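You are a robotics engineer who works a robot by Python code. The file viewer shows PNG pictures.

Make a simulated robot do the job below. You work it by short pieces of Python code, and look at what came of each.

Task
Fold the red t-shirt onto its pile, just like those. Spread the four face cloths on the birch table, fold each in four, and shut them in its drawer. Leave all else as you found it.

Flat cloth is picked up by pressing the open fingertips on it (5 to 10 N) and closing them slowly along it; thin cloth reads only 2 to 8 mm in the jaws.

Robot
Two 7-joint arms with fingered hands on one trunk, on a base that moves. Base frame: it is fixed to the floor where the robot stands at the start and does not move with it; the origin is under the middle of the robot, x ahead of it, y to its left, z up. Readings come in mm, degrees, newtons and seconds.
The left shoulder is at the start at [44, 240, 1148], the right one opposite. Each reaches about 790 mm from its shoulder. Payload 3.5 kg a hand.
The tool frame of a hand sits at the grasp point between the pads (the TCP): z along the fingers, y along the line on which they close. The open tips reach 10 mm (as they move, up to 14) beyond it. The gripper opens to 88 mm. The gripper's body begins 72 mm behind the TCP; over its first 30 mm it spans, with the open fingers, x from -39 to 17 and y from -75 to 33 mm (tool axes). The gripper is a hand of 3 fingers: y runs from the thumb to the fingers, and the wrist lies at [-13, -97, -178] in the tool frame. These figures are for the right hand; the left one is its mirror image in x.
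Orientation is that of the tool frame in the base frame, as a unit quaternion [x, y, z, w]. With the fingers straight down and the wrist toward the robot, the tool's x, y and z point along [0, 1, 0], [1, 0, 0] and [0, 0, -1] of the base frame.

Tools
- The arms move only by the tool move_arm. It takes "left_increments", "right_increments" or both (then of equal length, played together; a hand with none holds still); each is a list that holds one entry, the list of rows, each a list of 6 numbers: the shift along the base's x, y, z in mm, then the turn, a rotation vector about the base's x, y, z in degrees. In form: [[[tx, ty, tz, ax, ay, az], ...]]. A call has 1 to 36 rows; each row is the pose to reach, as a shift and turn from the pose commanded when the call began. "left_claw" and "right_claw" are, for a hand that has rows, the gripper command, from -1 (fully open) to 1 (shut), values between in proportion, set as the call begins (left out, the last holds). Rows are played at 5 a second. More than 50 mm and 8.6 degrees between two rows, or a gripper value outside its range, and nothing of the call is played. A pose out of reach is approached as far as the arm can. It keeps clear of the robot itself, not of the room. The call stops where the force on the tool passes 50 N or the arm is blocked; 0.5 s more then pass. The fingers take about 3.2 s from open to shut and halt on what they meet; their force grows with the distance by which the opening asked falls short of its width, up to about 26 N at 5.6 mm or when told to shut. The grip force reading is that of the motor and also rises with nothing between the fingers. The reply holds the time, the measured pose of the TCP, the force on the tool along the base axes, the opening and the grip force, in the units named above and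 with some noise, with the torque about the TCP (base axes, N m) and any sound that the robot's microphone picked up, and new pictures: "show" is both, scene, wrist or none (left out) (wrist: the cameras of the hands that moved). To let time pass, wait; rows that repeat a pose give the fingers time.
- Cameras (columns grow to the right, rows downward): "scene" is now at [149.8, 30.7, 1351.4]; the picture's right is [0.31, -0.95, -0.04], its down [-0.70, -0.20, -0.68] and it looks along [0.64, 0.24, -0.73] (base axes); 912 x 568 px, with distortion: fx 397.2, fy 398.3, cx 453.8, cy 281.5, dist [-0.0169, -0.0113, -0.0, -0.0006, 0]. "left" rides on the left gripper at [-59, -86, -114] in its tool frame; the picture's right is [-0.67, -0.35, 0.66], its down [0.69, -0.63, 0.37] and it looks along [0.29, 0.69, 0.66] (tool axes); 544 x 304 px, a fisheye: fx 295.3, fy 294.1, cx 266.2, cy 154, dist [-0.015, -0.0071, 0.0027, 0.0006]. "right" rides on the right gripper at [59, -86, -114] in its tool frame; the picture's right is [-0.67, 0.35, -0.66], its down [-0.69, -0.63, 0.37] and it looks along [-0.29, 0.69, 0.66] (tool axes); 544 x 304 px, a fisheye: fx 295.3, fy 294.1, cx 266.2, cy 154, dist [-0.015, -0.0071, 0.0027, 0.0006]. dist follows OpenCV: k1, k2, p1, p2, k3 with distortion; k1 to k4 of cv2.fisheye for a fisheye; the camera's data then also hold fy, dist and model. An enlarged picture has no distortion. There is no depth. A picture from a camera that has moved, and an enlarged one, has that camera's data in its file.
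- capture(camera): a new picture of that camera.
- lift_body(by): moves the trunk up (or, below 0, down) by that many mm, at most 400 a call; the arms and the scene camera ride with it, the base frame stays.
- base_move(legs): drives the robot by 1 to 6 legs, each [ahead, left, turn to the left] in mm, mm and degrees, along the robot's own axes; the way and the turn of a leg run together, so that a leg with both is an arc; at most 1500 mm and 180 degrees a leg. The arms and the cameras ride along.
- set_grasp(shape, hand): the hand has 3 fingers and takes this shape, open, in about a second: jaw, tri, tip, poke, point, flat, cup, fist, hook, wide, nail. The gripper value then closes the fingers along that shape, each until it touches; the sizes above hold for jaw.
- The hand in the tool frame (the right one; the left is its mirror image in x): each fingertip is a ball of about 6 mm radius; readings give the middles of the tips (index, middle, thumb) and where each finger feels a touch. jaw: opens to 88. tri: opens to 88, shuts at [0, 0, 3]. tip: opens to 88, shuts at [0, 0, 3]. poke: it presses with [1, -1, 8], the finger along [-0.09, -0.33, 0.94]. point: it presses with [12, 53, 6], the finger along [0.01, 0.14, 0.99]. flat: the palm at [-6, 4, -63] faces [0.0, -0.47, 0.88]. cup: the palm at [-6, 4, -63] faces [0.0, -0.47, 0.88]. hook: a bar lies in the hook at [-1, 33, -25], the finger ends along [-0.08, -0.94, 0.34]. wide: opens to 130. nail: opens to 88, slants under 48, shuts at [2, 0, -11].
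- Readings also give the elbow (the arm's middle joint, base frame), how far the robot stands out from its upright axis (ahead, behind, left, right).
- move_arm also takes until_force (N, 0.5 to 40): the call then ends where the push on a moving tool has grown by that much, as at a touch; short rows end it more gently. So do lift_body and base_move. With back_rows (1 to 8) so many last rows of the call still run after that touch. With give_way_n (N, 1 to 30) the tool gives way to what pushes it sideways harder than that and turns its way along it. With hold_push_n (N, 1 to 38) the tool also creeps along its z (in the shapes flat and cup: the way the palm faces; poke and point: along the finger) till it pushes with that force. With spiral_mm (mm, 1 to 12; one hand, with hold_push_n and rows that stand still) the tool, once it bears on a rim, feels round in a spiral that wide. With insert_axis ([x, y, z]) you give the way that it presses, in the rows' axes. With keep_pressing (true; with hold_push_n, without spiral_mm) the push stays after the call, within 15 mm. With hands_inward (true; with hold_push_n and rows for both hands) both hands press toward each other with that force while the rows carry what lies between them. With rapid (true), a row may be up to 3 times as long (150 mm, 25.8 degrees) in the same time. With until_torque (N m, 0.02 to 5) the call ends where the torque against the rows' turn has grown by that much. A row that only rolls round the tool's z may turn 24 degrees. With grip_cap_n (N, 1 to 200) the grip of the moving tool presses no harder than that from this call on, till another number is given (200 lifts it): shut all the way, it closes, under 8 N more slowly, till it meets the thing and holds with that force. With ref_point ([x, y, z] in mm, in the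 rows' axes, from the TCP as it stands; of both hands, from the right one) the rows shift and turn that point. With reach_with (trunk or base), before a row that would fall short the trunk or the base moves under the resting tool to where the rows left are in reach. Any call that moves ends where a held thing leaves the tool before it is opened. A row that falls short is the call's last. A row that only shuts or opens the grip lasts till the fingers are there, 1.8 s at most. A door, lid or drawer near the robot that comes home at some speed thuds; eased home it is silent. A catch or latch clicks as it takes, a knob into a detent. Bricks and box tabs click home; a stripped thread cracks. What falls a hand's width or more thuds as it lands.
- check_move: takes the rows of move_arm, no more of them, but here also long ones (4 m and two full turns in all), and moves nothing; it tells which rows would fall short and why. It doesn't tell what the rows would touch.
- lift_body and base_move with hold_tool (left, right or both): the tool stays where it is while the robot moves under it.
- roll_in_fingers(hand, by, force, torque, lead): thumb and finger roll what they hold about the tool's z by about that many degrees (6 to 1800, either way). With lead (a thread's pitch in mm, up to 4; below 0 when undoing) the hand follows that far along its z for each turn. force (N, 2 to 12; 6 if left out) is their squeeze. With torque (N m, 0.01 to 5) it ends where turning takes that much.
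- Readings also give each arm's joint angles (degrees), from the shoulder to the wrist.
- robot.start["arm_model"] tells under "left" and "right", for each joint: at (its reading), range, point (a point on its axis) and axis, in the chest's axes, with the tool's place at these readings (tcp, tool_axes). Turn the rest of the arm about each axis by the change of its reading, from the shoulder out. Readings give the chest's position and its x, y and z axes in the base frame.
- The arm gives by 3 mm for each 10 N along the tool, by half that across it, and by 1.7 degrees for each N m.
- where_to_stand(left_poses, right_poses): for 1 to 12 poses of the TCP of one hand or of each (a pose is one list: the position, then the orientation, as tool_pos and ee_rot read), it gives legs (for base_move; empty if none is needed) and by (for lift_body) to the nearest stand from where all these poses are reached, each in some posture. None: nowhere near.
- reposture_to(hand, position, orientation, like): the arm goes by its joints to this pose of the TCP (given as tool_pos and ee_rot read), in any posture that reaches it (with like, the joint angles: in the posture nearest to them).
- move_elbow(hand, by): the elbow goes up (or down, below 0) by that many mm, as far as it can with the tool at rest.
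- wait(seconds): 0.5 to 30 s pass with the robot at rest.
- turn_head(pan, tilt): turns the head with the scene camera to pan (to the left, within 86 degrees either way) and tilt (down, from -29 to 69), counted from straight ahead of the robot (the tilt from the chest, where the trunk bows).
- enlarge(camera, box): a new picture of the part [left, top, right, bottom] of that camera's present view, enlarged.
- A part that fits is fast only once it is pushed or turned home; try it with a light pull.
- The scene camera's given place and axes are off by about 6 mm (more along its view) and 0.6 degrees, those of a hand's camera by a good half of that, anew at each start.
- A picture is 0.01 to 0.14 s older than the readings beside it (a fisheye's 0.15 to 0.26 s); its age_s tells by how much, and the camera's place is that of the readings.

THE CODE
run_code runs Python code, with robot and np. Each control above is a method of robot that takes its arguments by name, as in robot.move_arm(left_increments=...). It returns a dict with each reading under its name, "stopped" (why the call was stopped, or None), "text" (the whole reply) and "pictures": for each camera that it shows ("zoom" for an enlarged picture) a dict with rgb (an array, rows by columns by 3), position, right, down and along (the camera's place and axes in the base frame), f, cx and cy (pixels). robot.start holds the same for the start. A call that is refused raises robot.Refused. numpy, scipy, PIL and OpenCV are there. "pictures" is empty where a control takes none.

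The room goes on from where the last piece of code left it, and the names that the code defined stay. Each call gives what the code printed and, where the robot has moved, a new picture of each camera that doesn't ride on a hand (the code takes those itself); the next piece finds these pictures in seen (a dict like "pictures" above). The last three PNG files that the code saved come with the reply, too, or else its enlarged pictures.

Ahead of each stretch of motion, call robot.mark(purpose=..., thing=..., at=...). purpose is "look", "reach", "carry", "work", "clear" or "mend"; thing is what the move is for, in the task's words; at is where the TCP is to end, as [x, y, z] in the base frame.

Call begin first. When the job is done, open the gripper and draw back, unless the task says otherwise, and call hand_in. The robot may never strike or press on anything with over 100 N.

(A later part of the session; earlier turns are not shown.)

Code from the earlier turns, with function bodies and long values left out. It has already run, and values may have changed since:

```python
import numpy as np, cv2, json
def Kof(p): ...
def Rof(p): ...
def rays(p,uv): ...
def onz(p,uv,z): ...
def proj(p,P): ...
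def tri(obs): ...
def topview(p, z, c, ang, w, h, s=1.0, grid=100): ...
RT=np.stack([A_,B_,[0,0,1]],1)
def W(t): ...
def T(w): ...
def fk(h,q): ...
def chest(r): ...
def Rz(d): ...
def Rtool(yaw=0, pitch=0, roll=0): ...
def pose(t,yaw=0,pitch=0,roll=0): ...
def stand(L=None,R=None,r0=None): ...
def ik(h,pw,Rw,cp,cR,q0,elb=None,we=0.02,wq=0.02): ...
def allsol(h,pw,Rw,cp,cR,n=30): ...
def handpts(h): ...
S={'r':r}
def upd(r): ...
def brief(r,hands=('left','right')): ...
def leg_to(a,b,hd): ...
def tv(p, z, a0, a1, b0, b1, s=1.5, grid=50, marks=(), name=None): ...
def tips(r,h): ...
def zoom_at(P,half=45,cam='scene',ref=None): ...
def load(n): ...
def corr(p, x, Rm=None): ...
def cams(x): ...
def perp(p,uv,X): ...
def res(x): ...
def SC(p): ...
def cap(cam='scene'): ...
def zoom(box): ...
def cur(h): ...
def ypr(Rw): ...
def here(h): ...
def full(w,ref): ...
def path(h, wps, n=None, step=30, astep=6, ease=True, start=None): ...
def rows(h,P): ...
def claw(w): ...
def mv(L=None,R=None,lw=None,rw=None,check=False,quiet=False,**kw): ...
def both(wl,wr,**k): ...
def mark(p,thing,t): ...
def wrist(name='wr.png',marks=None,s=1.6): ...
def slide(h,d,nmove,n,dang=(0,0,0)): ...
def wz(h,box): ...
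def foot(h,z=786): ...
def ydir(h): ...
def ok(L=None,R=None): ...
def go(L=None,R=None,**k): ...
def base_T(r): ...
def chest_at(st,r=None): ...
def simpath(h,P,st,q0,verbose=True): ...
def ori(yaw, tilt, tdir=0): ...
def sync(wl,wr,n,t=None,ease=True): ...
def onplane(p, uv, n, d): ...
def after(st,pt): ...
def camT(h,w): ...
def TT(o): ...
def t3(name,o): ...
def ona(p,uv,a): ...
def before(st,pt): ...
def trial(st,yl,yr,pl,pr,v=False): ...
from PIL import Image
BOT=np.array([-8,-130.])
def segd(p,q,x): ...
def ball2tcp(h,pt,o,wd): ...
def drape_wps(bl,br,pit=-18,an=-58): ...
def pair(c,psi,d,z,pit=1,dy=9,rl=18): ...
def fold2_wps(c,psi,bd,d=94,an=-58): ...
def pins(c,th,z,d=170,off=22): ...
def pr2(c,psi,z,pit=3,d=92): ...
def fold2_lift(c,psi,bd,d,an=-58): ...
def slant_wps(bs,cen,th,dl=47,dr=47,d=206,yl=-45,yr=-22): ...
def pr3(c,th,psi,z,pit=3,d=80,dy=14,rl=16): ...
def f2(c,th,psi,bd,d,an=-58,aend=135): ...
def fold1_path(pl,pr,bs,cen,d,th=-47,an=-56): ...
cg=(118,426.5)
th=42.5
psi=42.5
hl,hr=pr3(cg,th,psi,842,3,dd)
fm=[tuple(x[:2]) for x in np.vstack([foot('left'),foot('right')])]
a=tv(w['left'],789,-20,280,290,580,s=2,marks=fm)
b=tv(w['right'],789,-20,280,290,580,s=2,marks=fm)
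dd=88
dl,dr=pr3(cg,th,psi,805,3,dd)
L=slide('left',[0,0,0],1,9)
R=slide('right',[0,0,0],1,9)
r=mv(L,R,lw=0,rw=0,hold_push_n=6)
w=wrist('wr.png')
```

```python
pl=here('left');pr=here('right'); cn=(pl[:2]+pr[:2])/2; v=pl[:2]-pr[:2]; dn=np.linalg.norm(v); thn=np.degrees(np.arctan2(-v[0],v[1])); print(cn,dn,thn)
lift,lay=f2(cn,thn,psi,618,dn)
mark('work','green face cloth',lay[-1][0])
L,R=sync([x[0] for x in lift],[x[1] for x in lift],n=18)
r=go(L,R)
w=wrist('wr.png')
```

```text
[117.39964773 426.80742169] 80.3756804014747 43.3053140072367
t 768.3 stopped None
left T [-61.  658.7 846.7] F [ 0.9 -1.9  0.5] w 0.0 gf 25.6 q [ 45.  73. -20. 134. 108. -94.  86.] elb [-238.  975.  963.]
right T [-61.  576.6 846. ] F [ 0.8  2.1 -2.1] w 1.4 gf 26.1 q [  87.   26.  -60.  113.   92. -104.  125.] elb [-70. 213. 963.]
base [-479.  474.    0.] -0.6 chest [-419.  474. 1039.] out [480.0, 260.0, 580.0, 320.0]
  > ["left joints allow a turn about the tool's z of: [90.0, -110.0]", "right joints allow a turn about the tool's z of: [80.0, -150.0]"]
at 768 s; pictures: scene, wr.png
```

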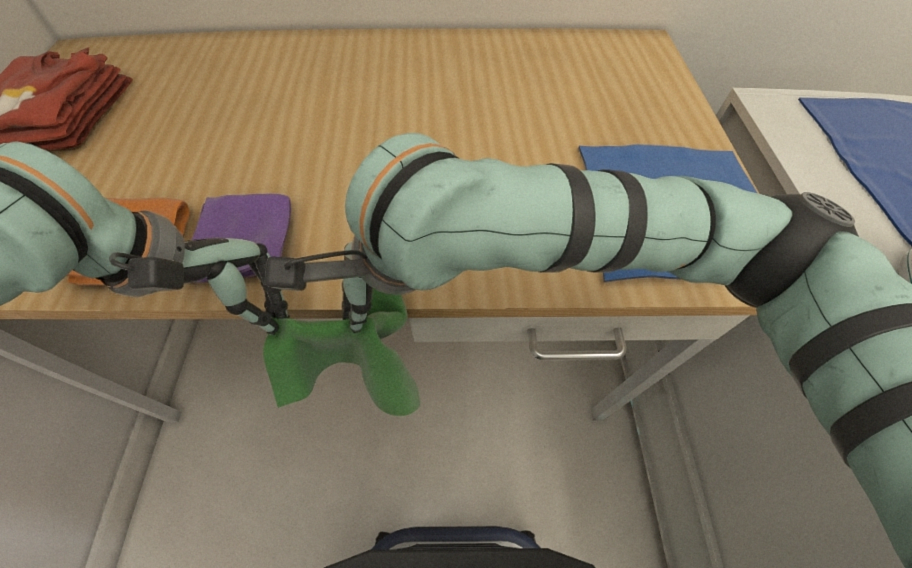

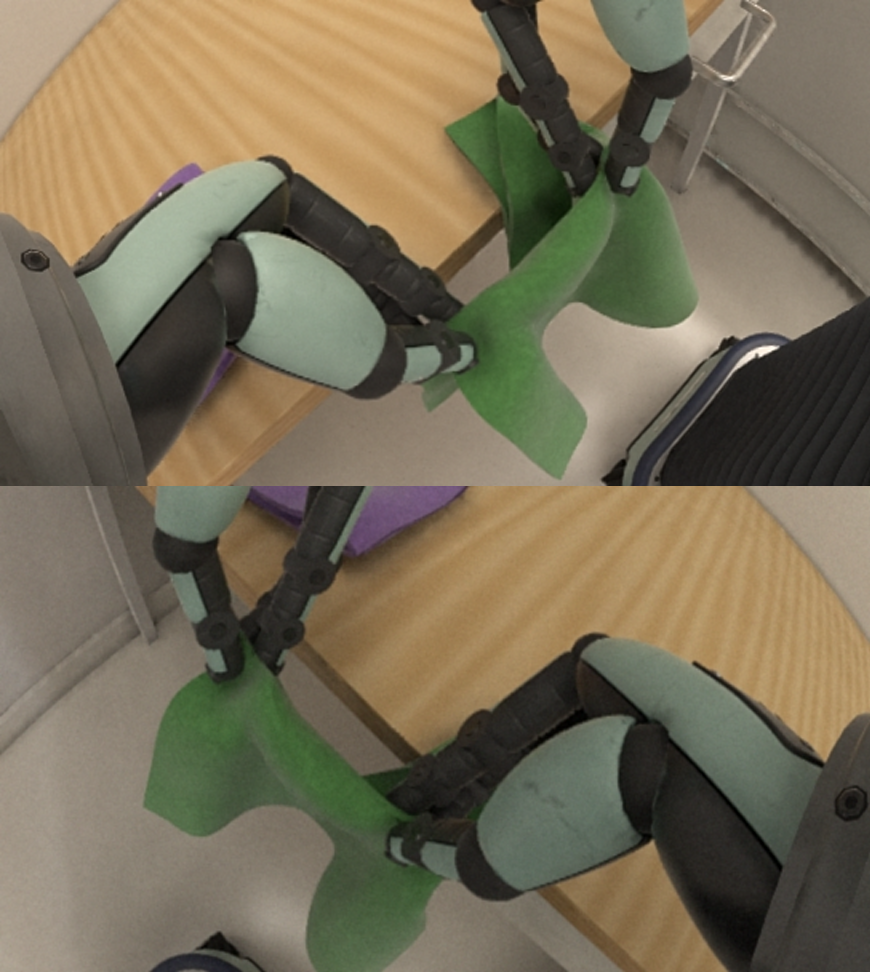

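```python
z=zoom([230,260,460,430]); Image.fromarray(z['rgb']).save('z.png')
z2=wz('left',[220,30,480,300]); Image.fromarray(z2['rgb']).save('z2.png')
w=wrist('wr.png')
```

```text
at 769 s; pictures: z.png, z2.png, wr.png
```

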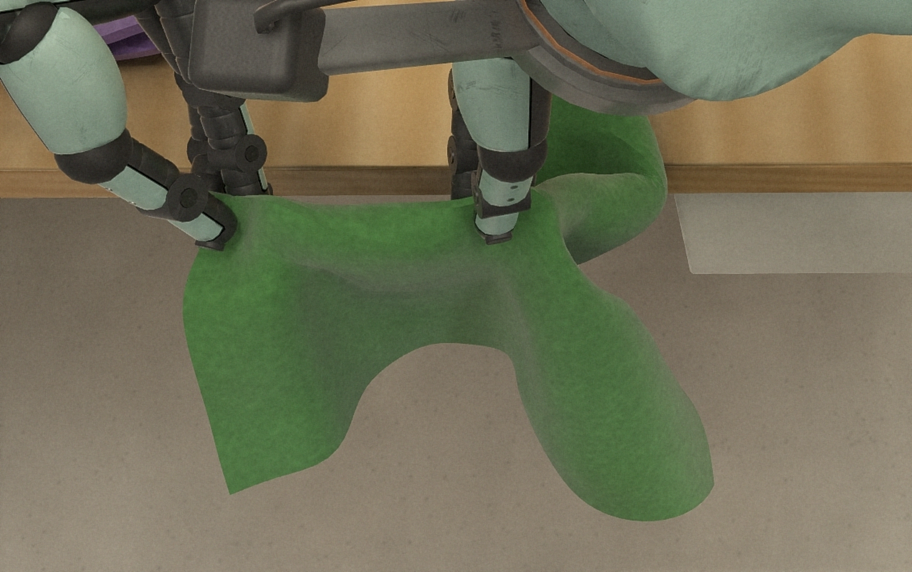

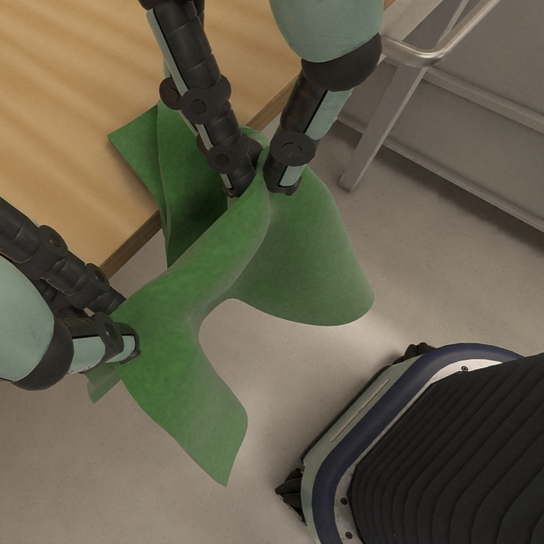

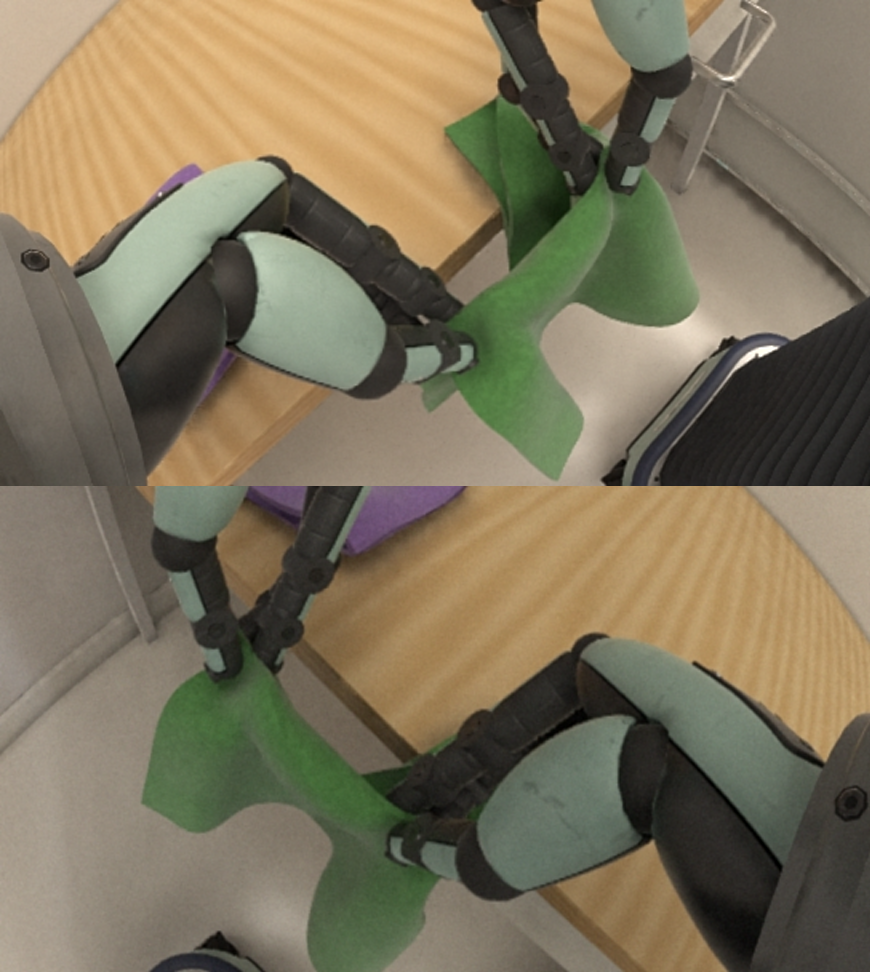

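```python
st=base_T(S['r'])
for a_,z_,p_ in ((-100,850,-12),(-110,850,-6),(-115,845,-10),(-125,850,-8)):
    wl,wr=pr3((a_,618),0,0,z_,p_,dn)
    L,R=sync([wl],[wr],n=5)
    print(a_,z_,p_); mv(L,R,check=True)
    for h,P in (('left',L),('right',R)):
        o=simpath(h,P,st,S['r'][h+'_joint angles'],verbose=False); q,e,er,el=o[-1]; print(h,round(e,1),q.round(),el.round())
print([j['range'] for j in robot.start['arm_model']['left']['joints']] if 'joints' in robot.start['arm_model']['left'] else robot.start['arm_model']['left'])
```

```text
-100 850 -12
left hand would fall short: row 5 (row 5: joint 4 at its end (1 is at the shoulder); short by 5.0 mm and 1.0 degrees; another posture of the arm reaches the last pose; with reach_with the robot looks for a place from which the rows are in reach)
left 11.5 [  32.   54.   -1.  142.  112. -121.   95.] [-258.  938.  863.]
right 0.0 [  90.   25.  -64.  122.   88. -109.  137.] [-66. 224. 972.]
-110 850 -6
left hand would fall short: row 4, 5 (row 4: joint 4 at its end (1 is at the shoulder); short by 13.0 mm and 3.0 degrees; the last pose is in reach with the trunk moved by 50.0 mm; with reach_with the robot looks for a place from which the rows are in reach)
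left 30.7 [  29.   57.    0.  142.  106. -111.   86.] [-272.  950.  871.]
right 0.0 [  91.   24.  -68.  126.   84. -113.  144.] [-64. 233. 976.]
-115 845 -10
left hand would fall short: row 4, 5 (row 4: joint 4 at its end (1 is at the shoulder); short by 12.0 mm and 2.0 degrees; another posture of the arm reaches the last pose; with reach_with the robot looks for a place from which the rows are in reach)
left 25.6 [  29.   54.    0.  142.  110. -118.   90.] [-270.  942.  862.]
right 0.0 [  90.   24.  -67.  125.   86. -111.  142.] [-66. 230. 972.]
-125 850 -8
left hand would fall short: row 3, 4, 5 (row 3: joint 4 at its end (1 is at the shoulder); short by 6.0 mm and 1.0 degrees; the last pose is in reach with the trunk moved by 50.0 mm; with reach_with the robot looks for a place from which the rows are in reach)
left 36.6 [  29.   59.    0.  142.  108. -110.   86.] [-275.  957.  881.]
right 0.0 [  92.   23.  -68.  127.   87. -113.  147.] [-63. 237. 980.]
{'at': [-23.22, 75.13, 25.82, 129.88, 80.56, -70.9, 49.81], 'range': [[-66.0, 170.0], [-23.0, 147.0], [-147.0, 147.0], [2.0, 144.0], [-164.0, 164.0], [-164.0, 164.0], [-172.0, 172.0]], 'point': [[37.2, 171.0, 1.2], [29.3, 237.9, 2.9], [10.4, 324.1, -16.5], [-5.6, 531.7, -60.1], [88.4, 516.9, -47.3], [259.5, 431.7, -12.2], [298.5, 431.8, -51.0]], 'axis': [[0.0009, -0.9548, -0.2972], [0.9198, 0.1174, -0.3744], [0.209, -0.9541, 0.2143], [0.1018, -0.1968, -0.9752], [-0.8804, 0.4386, -0.1804], [-0.8215, -0.5576, -0.1189], [-0.7089, -0.003, 0.7053]], 'slides': [False, False, False, False, False, False, False], 'tcp': [380.6, 419.7, -174.6], 'tool_axes': [[0.0008, 1.0, 0.005], [0.9899, -0.0015, 0.1416], [0.1416, 0.0048, -0.9899]]}
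at 769 s; pictures: scene
```

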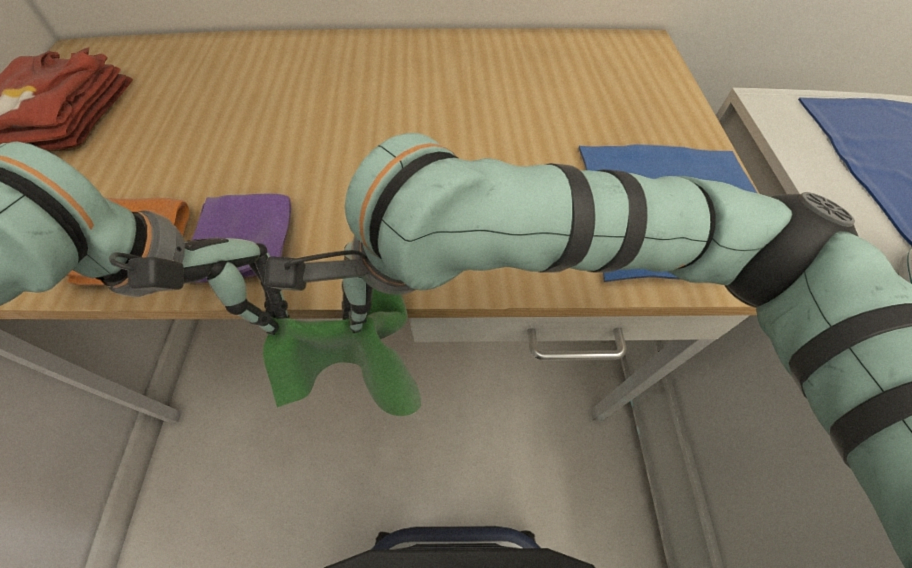

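```python
for a_,z_,p_ in ((-105,850,-26),(-115,845,-30),(-120,850,-30)):
    wl,wr=pr3((a_,618),0,0,z_,p_,dn)
    L,R=sync([wl],[wr],n=5)
    print(a_,z_,p_); mv(L,R,check=True)
    for h,P in (('left',L),('right',R)):
        o=simpath(h,P,st,S['r'][h+'_joint angles'],verbose=False); q,e,er,el=o[-1]; print(h,round(e,1),q.round(),el.round())
print(T(onz(z2,[[108,135]],784)).round())
```

```text
-105 850 -26
every row is in reach
left 0.0 [ 44.  78. -20. 138. 117. -94.  90.] [-247.  984.  981.]
right 0.0 [  88.   26.  -61.  115.  100. -104.  131.] [-67. 218. 967.]
-115 845 -30
every row is in reach
left 0.0 [ 44.  78. -22. 137. 120. -95.  90.] [-246.  984.  982.]
right 0.0 [  87.   25.  -61.  114.  102. -103.  131.] [-69. 218. 961.]
-120 850 -30
every row is in reach
left 0.0 [ 44.  79. -21. 138. 121. -94.  91.] [-248.  986.  987.]
right 0.0 [  88.   26.  -61.  115.  103. -103.  132.] [-68. 219. 966.]
[[ 42. 581. 784.]]
at 769 s; pictures: scene
```

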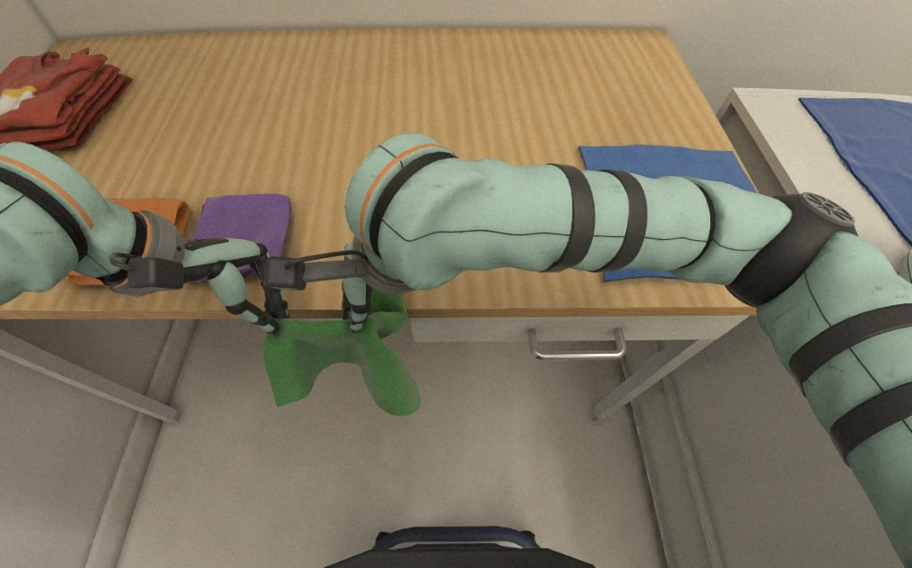

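```python
wl,wr=pr3((-135,618),0,0,850,-32,dn)
mark('mend','green face cloth',wl)
L,R=sync([wl],[wr],n=6)
r=go(L,R)
w=wrist('wr.png')
```

```text
t 770.8 stopped None
left T [-134.5  657.9  850.5] F [ 0.4 -1.4 -0.7] w 0.0 gf 25.8 q [ 44.  80. -21. 141. 122. -94.  93.] elb [-253.  988.  993.]
right T [-134.6  577.7  849.2] F [ 3.1  2.6 -1.4] w 1.4 gf 26.3 q [  88.   26.  -61.  118.  104. -103.  135.] elb [-69. 219. 966.]
base [-479.  474.    0.] -0.6 chest [-419.  474. 1040.] out [480.0, 260.0, 580.0, 320.0]
  > ["left joints allow a turn about the tool's z of: [90.0, -100.0]", "right joints allow a turn about the tool's z of: [70.0, -140.0]"]
at 771 s; pictures: scene, wr.png
```

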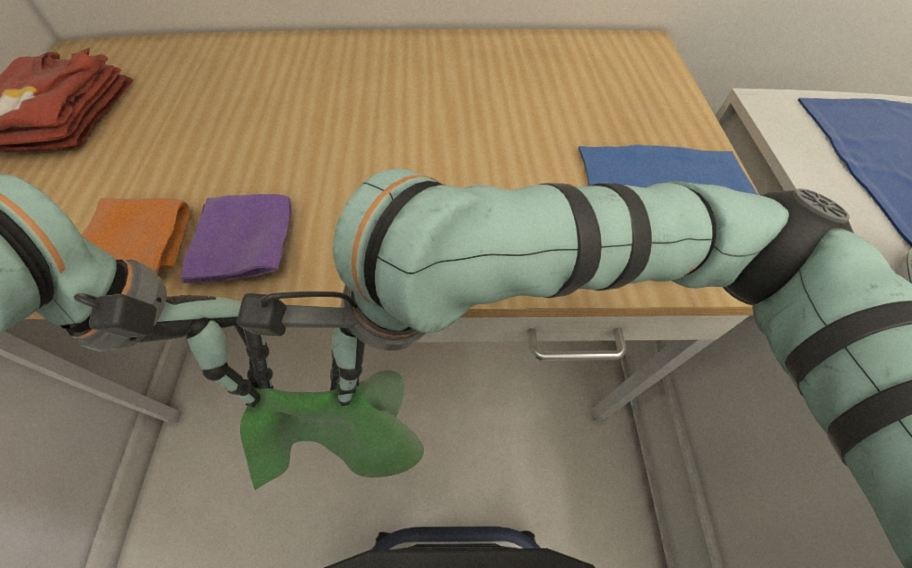

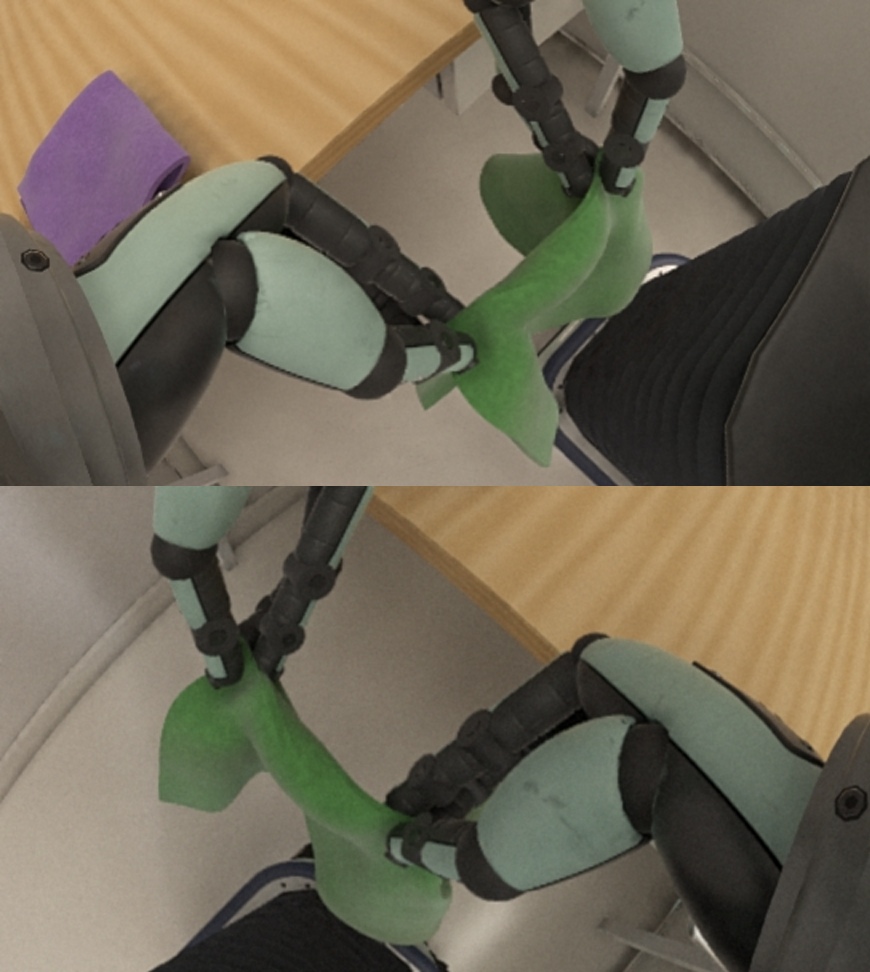

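```python
lay=[pr3((-85,618),0,0,831,-27,dn),pr3((-30,618),0,0,825,-24,dn),pr3((15,618),0,0,820,-24,dn),pr3((70,618),0,0,815,-26,dn),pr3((135,618),0,0,811,-26,dn)]
mark('work','green face cloth',lay[-1][0])
L,R=sync([x[0] for x in lay],[x[1] for x in lay],n=15)
r=go(L,R)
w=wrist('wr.png')
z=zoom([250,160,460,320]); Image.fromarray(z['rgb']).save('z.png')
```

```text
t 774.8 stopped None
left T [134.9 658.5 810.2] F [-1.2 -1.  -0.7] w 0.0 gf 26.2 q [  69.   48.  -32.   77.  110. -105.   62.] elb [-120.  861.  938.]
right T [135.4 578.2 811.3] F [-0.2  2.3 -2.1] w 1.4 gf 26.0 q [ 93.  12. -49.  49.  96. -91.  72.] elb [-72. 296. 976.]
base [-479.  474.    0.] -0.6 chest [-417.  474. 1040.] out [680.0, 260.0, 470.0, 300.0]
  > ["left joints allow a turn about the tool's z of: [70.0, -100.0]", "right joints allow a turn about the tool's z of: [30.0, -50.0]"]
at 775 s; pictures: scene, wr.png, z.png
```

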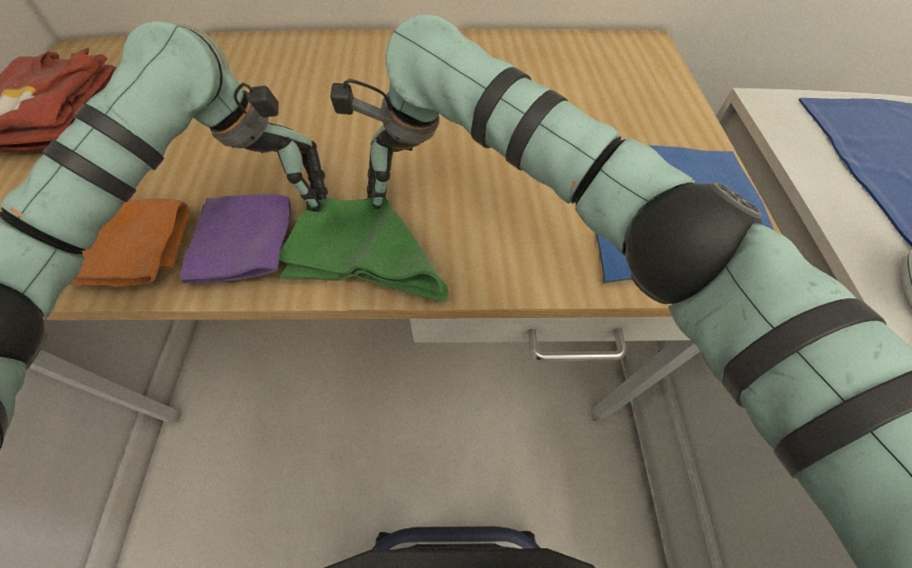

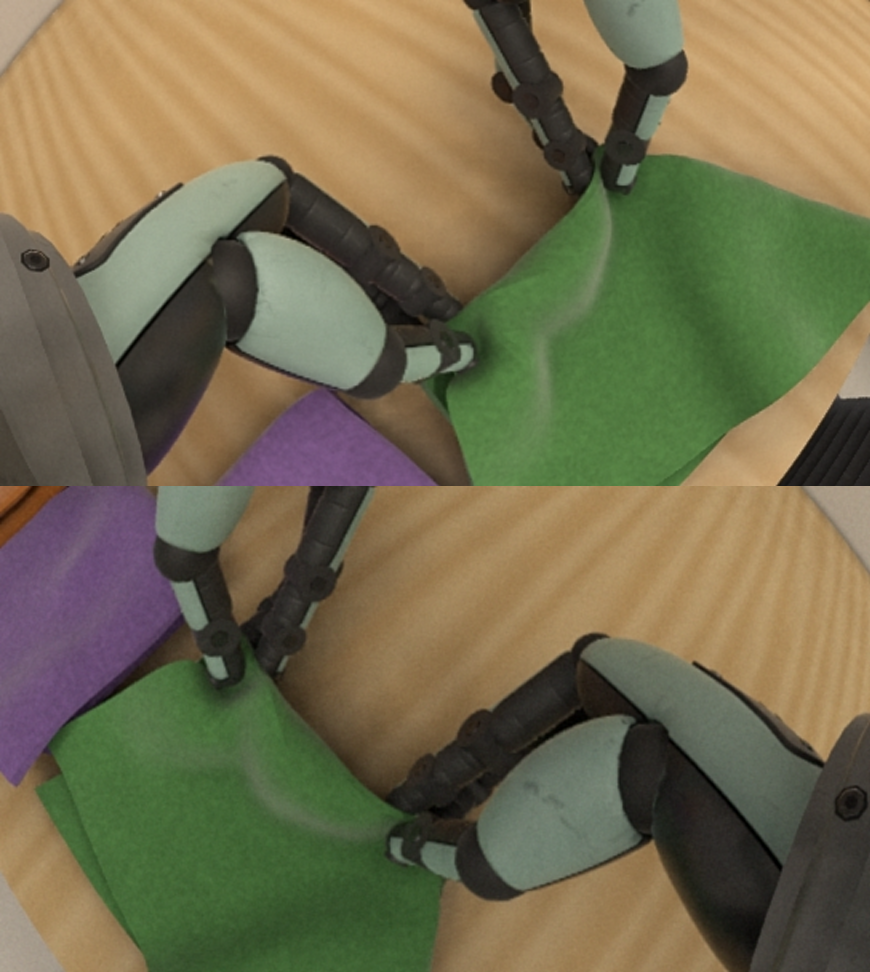

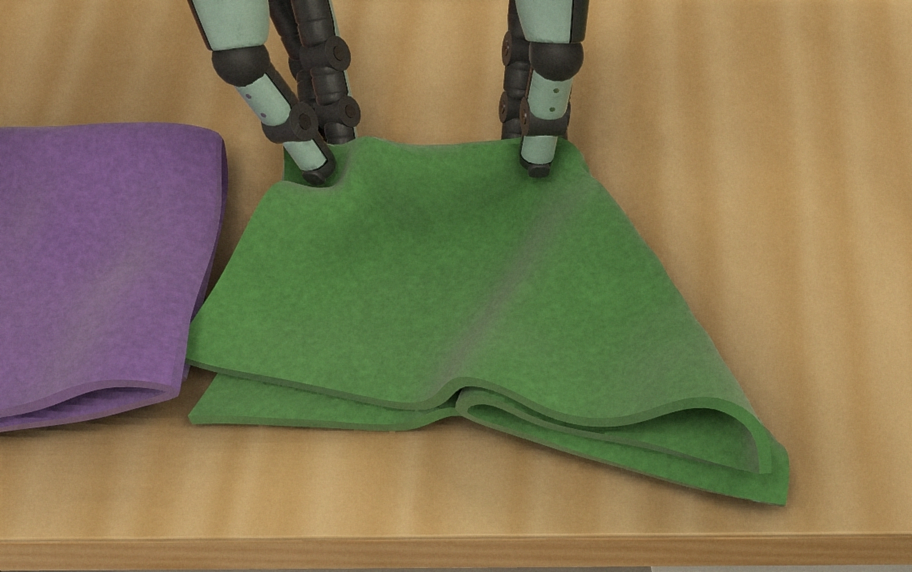

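```python
st=base_T(S['r'])
pl=here('left');pr=here('right'); print(pl.round(),pr.round())
wr_=[[pr[0]+6,pr[1]-10,850,14,-22,22],[130,430,900,8,-10,16],[110,170,905,0,0,10]]
wl_=[[pl[0],pl[1]-3,850,-15,-22,-22],[120,600,960,-10,-8,-18],[125,480,1050,-5,0,-16],[130,345,1062,0,2,-20]]
for h,wp in (('left',wl_),('right',wr_)):
    P=path(h,wp,n=16)
    o=simpath(h,P,st,S['r'][h+'_joint angles'],verbose=False)
    for (q,e,er,el),p in list(zip(o,P))[1::2]: print(h,np.round(p),round(e,1),round(er,1),q.round(),el.round(), round(np.linalg.norm(el[:2]-np.array(BOT)[:2])))
tv(z,790,-40,200,420,760,s=3,name='tv.png')
```

```text
[135. 659. 810. -15. -25. -23.] [135. 578. 811.  16. -26.  22.]
left [135. 656. 848. -15. -22. -22.] 0.0 0.0 [  71.   50.  -31.   80.  111. -106.   65.] [-116.  868.  951.] 1004
left [129. 640. 899. -13. -16. -20.] 0.0 0.0 [  74.   53.  -30.   89.  110. -106.   72.] [-116.  877.  970.] 1013
left [120. 605. 954. -10.  -9. -18.] 0.0 0.0 [  79.   54.  -31.   98.  106. -106.   83.] [-107.  872.  995.] 1007
left [ 121.  558. 1006.   -8.   -4.  -17.] 0.0 0.0 [  89.   50.  -35.   98.  104. -110.   93.] [ -85.  840. 1029.] 973
left [ 124.  498. 1045.   -6.   -1.  -16.] 0.0 0.0 [  99.   42.  -40.   93.  101. -112.  101.] [ -65.  790. 1062.] 922
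left [ 127.  439. 1056.   -3.    1.  -17.] 0.0 0.0 [ 105.   34.  -44.   87.   97. -112.  106.] [ -56.  740. 1077.] 872
left [ 129.  385. 1061.   -1.    2.  -18.] 0.0 0.0 [ 109.   26.  -46.   79.   92. -110.  109.] [ -55.  694. 1086.] 826
left [ 130.  345. 1062.   -0.    2.  -20.] 0.0 0.0 [ 112.   20.  -47.   72.   88. -107.  110.] [ -59.  659. 1092.] 791
right [141. 569. 848.  14. -22.  22.] 0.0 0.0 [ 94.  15. -48.  54.  96. -93.  76.] [-64. 281. 988.] 415
right [139. 534. 875.  12. -17.  20.] 0.0 0.0 [ 92.  24. -49.  69.  95. -96.  84.] [-61. 233. 989.] 367
right [133. 465. 896.   9. -12.  17.] 0.0 0.0 [ 88.  36. -47.  86.  95. -99.  89.] [-70. 164. 991.] 301
right [127. 395. 901.   7.  -8.  15.] 0.0 0.0 [ 83.  47. -44.  97.  94. -99.  89.] [-92. 104. 990.] 249
right [122. 327. 903.   4.  -5.  13.] 0.0 0.0 [ 77.  57. -40. 104.  93. -97.  86.] [-124.   53.  990.] 217
right [117. 263. 904.   2.  -2.  12.] 0.0 0.0 [ 70.  66. -35. 108.  93. -93.  81.] [-161.   13.  993.] 210
right [113. 209. 905.   1.  -1.  11.] 0.0 0.0 [ 63.  73. -30. 108.  93. -88.  74.] [-194.  -14. 1000.] 220
right [110. 170. 905.   0.  -0.  10.] 0.0 0.0 [ 58.  77. -26. 107.  94. -84.  68.] [-218.  -29. 1006.] 233
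at 775 s; pictures: tv.png
```

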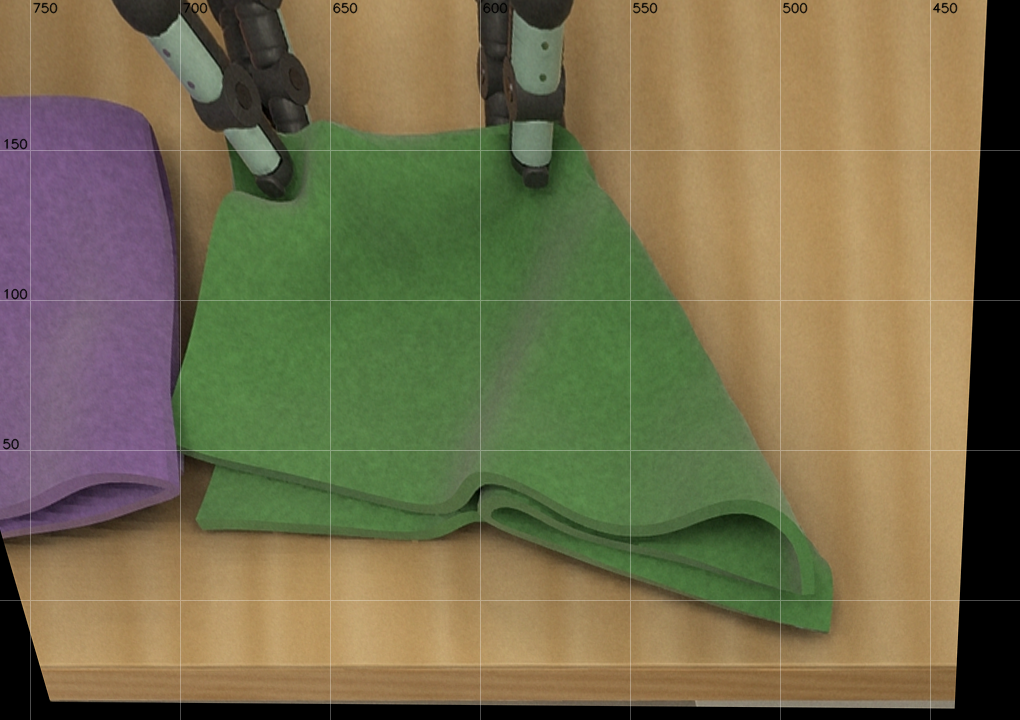

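```python
mark('mend','green face cloth',[130,345,1062])
R=slide('right',[6,-3,8],5,6)
r=go(None,R,rw=38)
pl=here('left');pr=here('right')
wr_=[[pr[0]+4,pr[1]-25,862,13,-20,21],[128,400,900,7,-8,15],[115,240,905,2,-2,11],[110,180,905,0,0,10]]
wl_=[[pl[0],pl[1]-2,835,-15,-23,-22],[120,615,950,-10,-8,-18],[125,490,1050,-5,0,-16],[130,350,1065,0,2,-20]]
L,R=sync(wl_,wr_,n=22)
r=go(L,R)
r=upd(robot.wait(seconds=0.5))
w=wrist('wr.png')
```

```text
t 776.1 stopped None
right T [140.8 574.3 819.6] F [ 2.   2.4 -2.5] w 38.0 gf 0.1 q [ 94.  12. -48.  47.  97. -92.  71.] elb [-70. 297. 982.]
base [-479.  474.    0.] -0.6 chest [-417.  474. 1040.] out [690.0, 260.0, 470.0, 300.0]
  > ["right joints allow a turn about the tool's z of: [30.0, -50.0]"]
t 781.7 stopped None
left T [ 129.7  349.8 1065.3] F [ 1.4 -0.1 -1.1] w 0.0 gf 26.3 q [ 112.   22.  -48.   74.   89. -107.  110.] elb [ -62.  667. 1098.]
right T [109.9 180.4 904.9] F [ 0.3 -0.2 -0.5] w 37.8 gf 0.1 q [ 58.  76. -25. 108.  94. -86.  70.] elb [-216.  -25. 1003.]
base [-479.  474.    0.] -0.6 chest [-418.  472. 1040.] out [640.0, 260.0, 300.0, 570.0]
  > ["left joints allow a turn about the tool's z of: [110.0, -40.0]", "right joints allow a turn about the tool's z of: [80.0, -100.0]"]
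at 782 s; pictures: scene, wr.png
```

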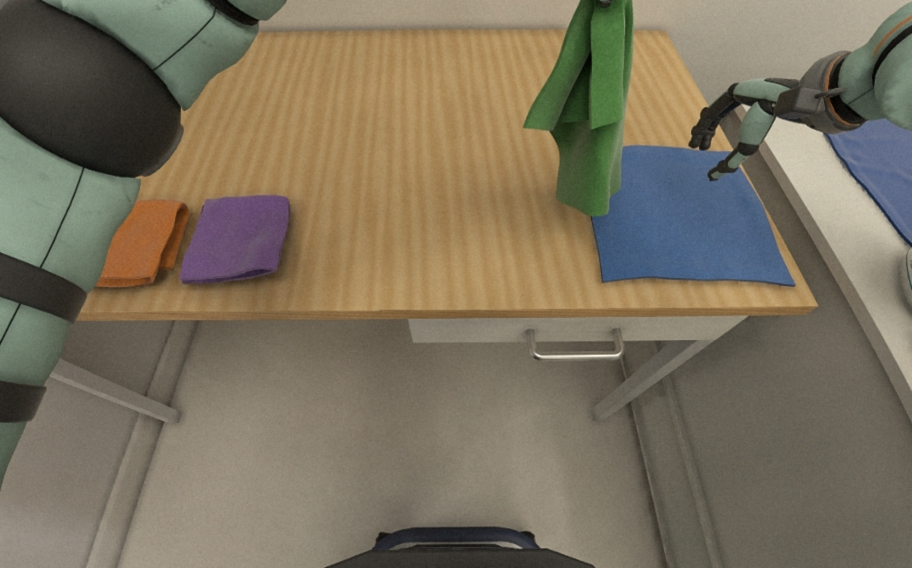

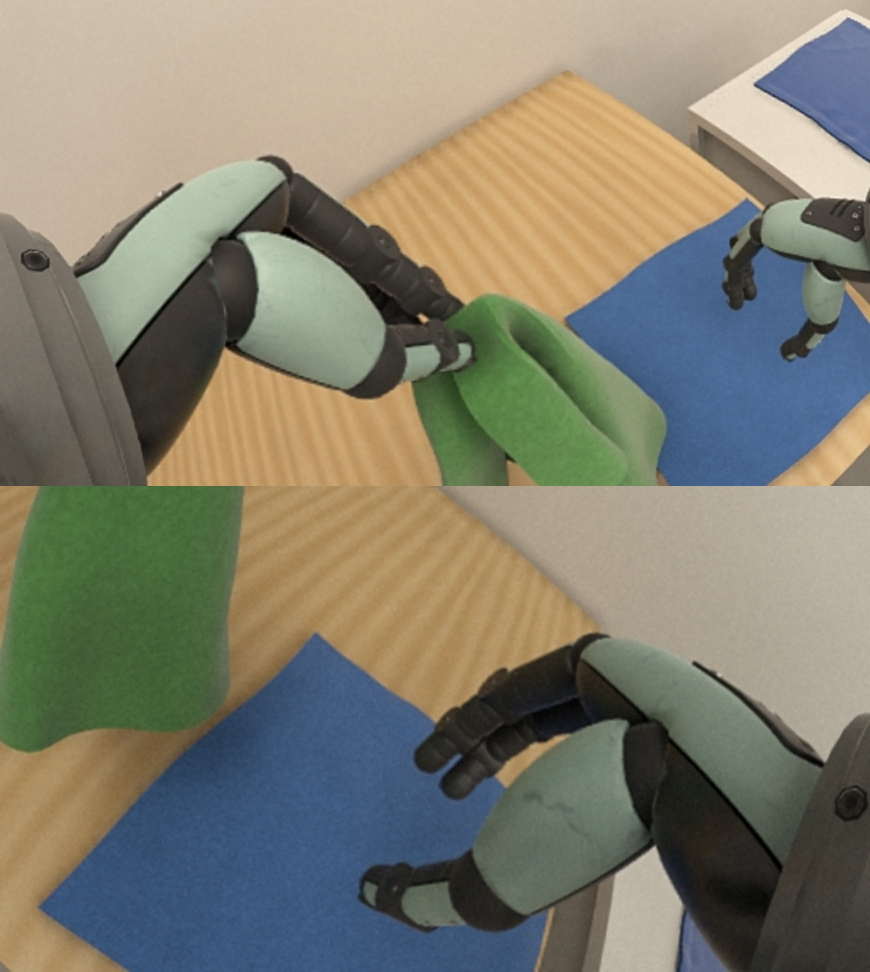

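```python
z=zoom([480,0,700,230]); Image.fromarray(z['rgb']).save('z.png')
z2=wz('right',[0,0,220,220]); Image.fromarray(z2['rgb']).save('z2.png')
z3=wz('left',[230,150,450,304]); Image.fromarray(z3['rgb']).save('z3.png')
```

```text
at 786 s; pictures: z.png, z2.png, z3.png
```

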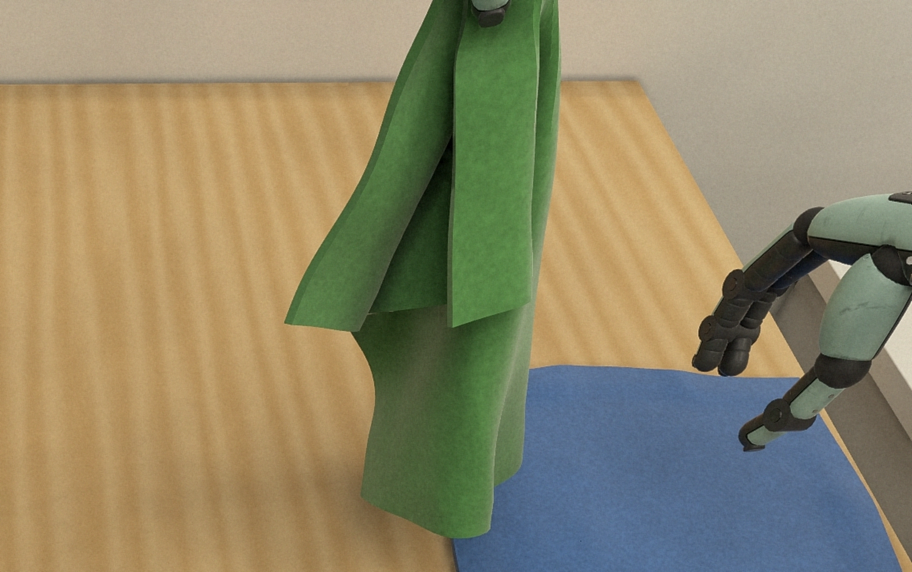

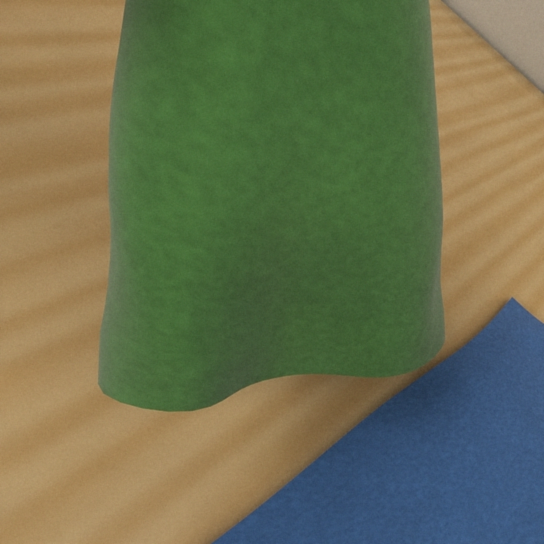

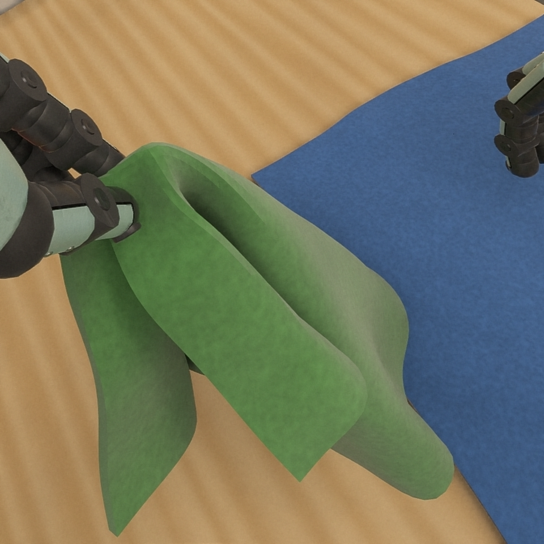

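```python
t3('cornerL',[(z,(287,322)),(z3,(118,535))])
t3('cornerR',[(z,(452,327)),(z3,(302,481))])
t3('flapR fold',[(z,(530,303)),(z3,(365,410))])
t3('flapL fold',[(z,(357,331)),(z3,(195,435))])
t3('near fold bottom',[(z,(480,538)),(z3,(440,497)),(z2,(150,410))])
t3('far fold bottom',[(z,(520,472)),(z2,(425,368))])
for zz in (790,800,810,820): print(zz,T(onz(z,[[362,495],[430,528],[480,538],[495,490],[520,472]],zz)).round()[:,:2].tolist(), T(onz(z2,[[100,385],[180,411],[250,385],[320,375],[400,376],[443,345]],zz)).round()[:,:2].tolist())
```

```text
cornerL [ 80. 405. 969.] [0.5 0.5]
cornerR [ 68. 344. 975.] [0.6 0.6]
flapR fold [ 73. 317. 982.] [0.5 0.5]
flapL fold [ 98. 372. 951.] [0.4 0.4]
near fold bottom [ 55. 302. 866.] [1.3 1.3 1.9]
far fold bottom [130. 259. 842.] [5.1 5.1]
790 [[157.0, 327.0], [131.0, 291.0], [123.0, 264.0], [160.0, 247.0], [175.0, 229.0]] [[65.0, 360.0], [73.0, 333.0], [99.0, 326.0], [123.0, 309.0], [151.0, 280.0], [189.0, 278.0]]
800 [[147.0, 330.0], [122.0, 295.0], [114.0, 269.0], [151.0, 252.0], [165.0, 234.0]] [[63.0, 354.0], [71.0, 328.0], [96.0, 321.0], [119.0, 305.0], [146.0, 278.0], [182.0, 275.0]]
810 [[138.0, 334.0], [113.0, 300.0], [105.0, 274.0], [141.0, 258.0], [155.0, 240.0]] [[62.0, 348.0], [69.0, 323.0], [93.0, 316.0], [115.0, 302.0], [141.0, 275.0], [175.0, 273.0]]
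820 [[128.0, 337.0], [104.0, 304.0], [97.0, 279.0], [131.0, 263.0], [145.0, 246.0]] [[60.0, 342.0], [67.0, 318.0], [89.0, 312.0], [111.0, 298.0], [135.0, 273.0], [168.0, 270.0]]
at 786 s; pictures: none, as the robot has not moved
```

```python
c=cap(); print(T(c['position']).round(), (np.array(c['along'])@RT).round(2))
tp=tips(S['r'],'left'); print(T(tp).round(), proj(c,tp).round(), proj(z,tp).round(), proj(z3,tp).round())
z=zoom([480,0,700,230]); z3=wz('left',[230,150,450,304]); z2=wz('right',[0,0,220,220])
Image.fromarray(z['rgb']).save('z.png'); Image.fromarray(z3['rgb']).save('z3.png'); Image.fromarray(z2['rgb']).save('z2.png')
```

```text
[-243.  474. 1213.] [ 0.53 -0.   -0.85]
[[ 134.  343. 1064.]
 [ 133.  358. 1061.]
 [ 121.  347. 1063.]] [[608. -11.]
 [589.  -7.]
 [606.  -3.]] [[498. -22.]
 [452.  -9.]
 [494.  -1.]] [[112. 169.]
 [ 72. 205.]
 [119. 214.]]
at 787 s; pictures: z.png, z3.png, z2.png
```

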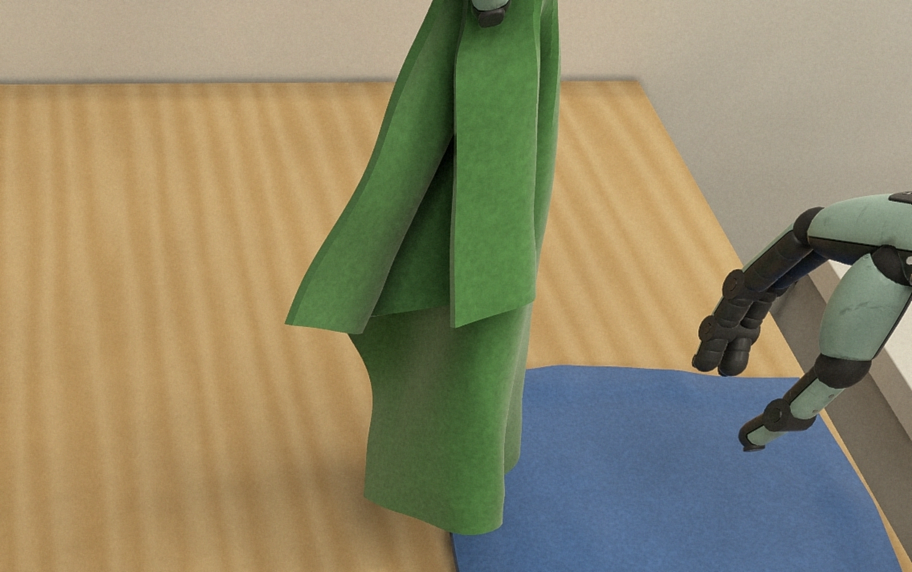

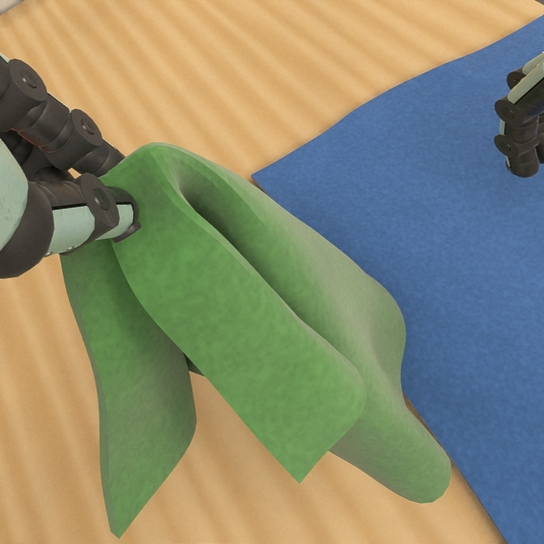

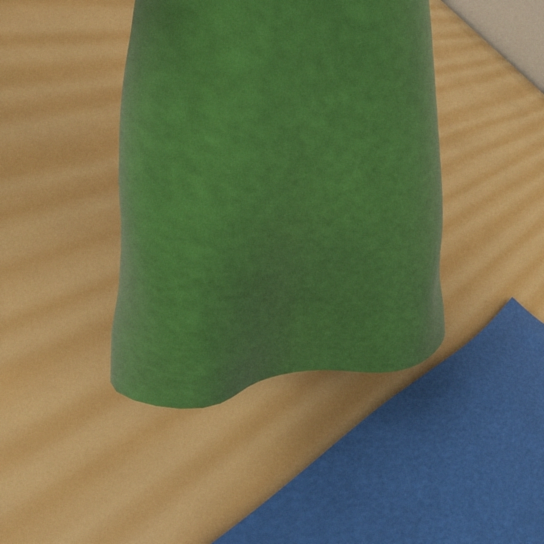

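```python
wl_=[[140,415,1015,-2,1,-16],[150,490,955,-5,0,-14],[160,560,880,-8,0,-14],[165,595,832,-8,0,-15],[167,612,812,-8,0,-15]]
mark('mend','green face cloth',wl_[-1])
L=path('left',wl_,n=18)
r=go(L,None)
w=wrist('wr.png')
z=zoom([300,120,620,320]); Image.fromarray(z['rgb']).save('z.png')
```

```text
t 791.8 stopped None
left T [166.9 611.9 812.3] F [0.5 0.3 0.5] w 0.0 gf 25.5 q [ 66.  50. -39.  94.  76. -79.  68.] elb [-132.  873.  928.]
base [-479.  474.    0.] -0.6 chest [-418.  472. 1040.] out [680.0, 260.0, 480.0, 570.0]
  > ["left joints allow a turn about the tool's z of: [100.0, -80.0]"]
at 792 s; pictures: scene, wr.png, z.png
```

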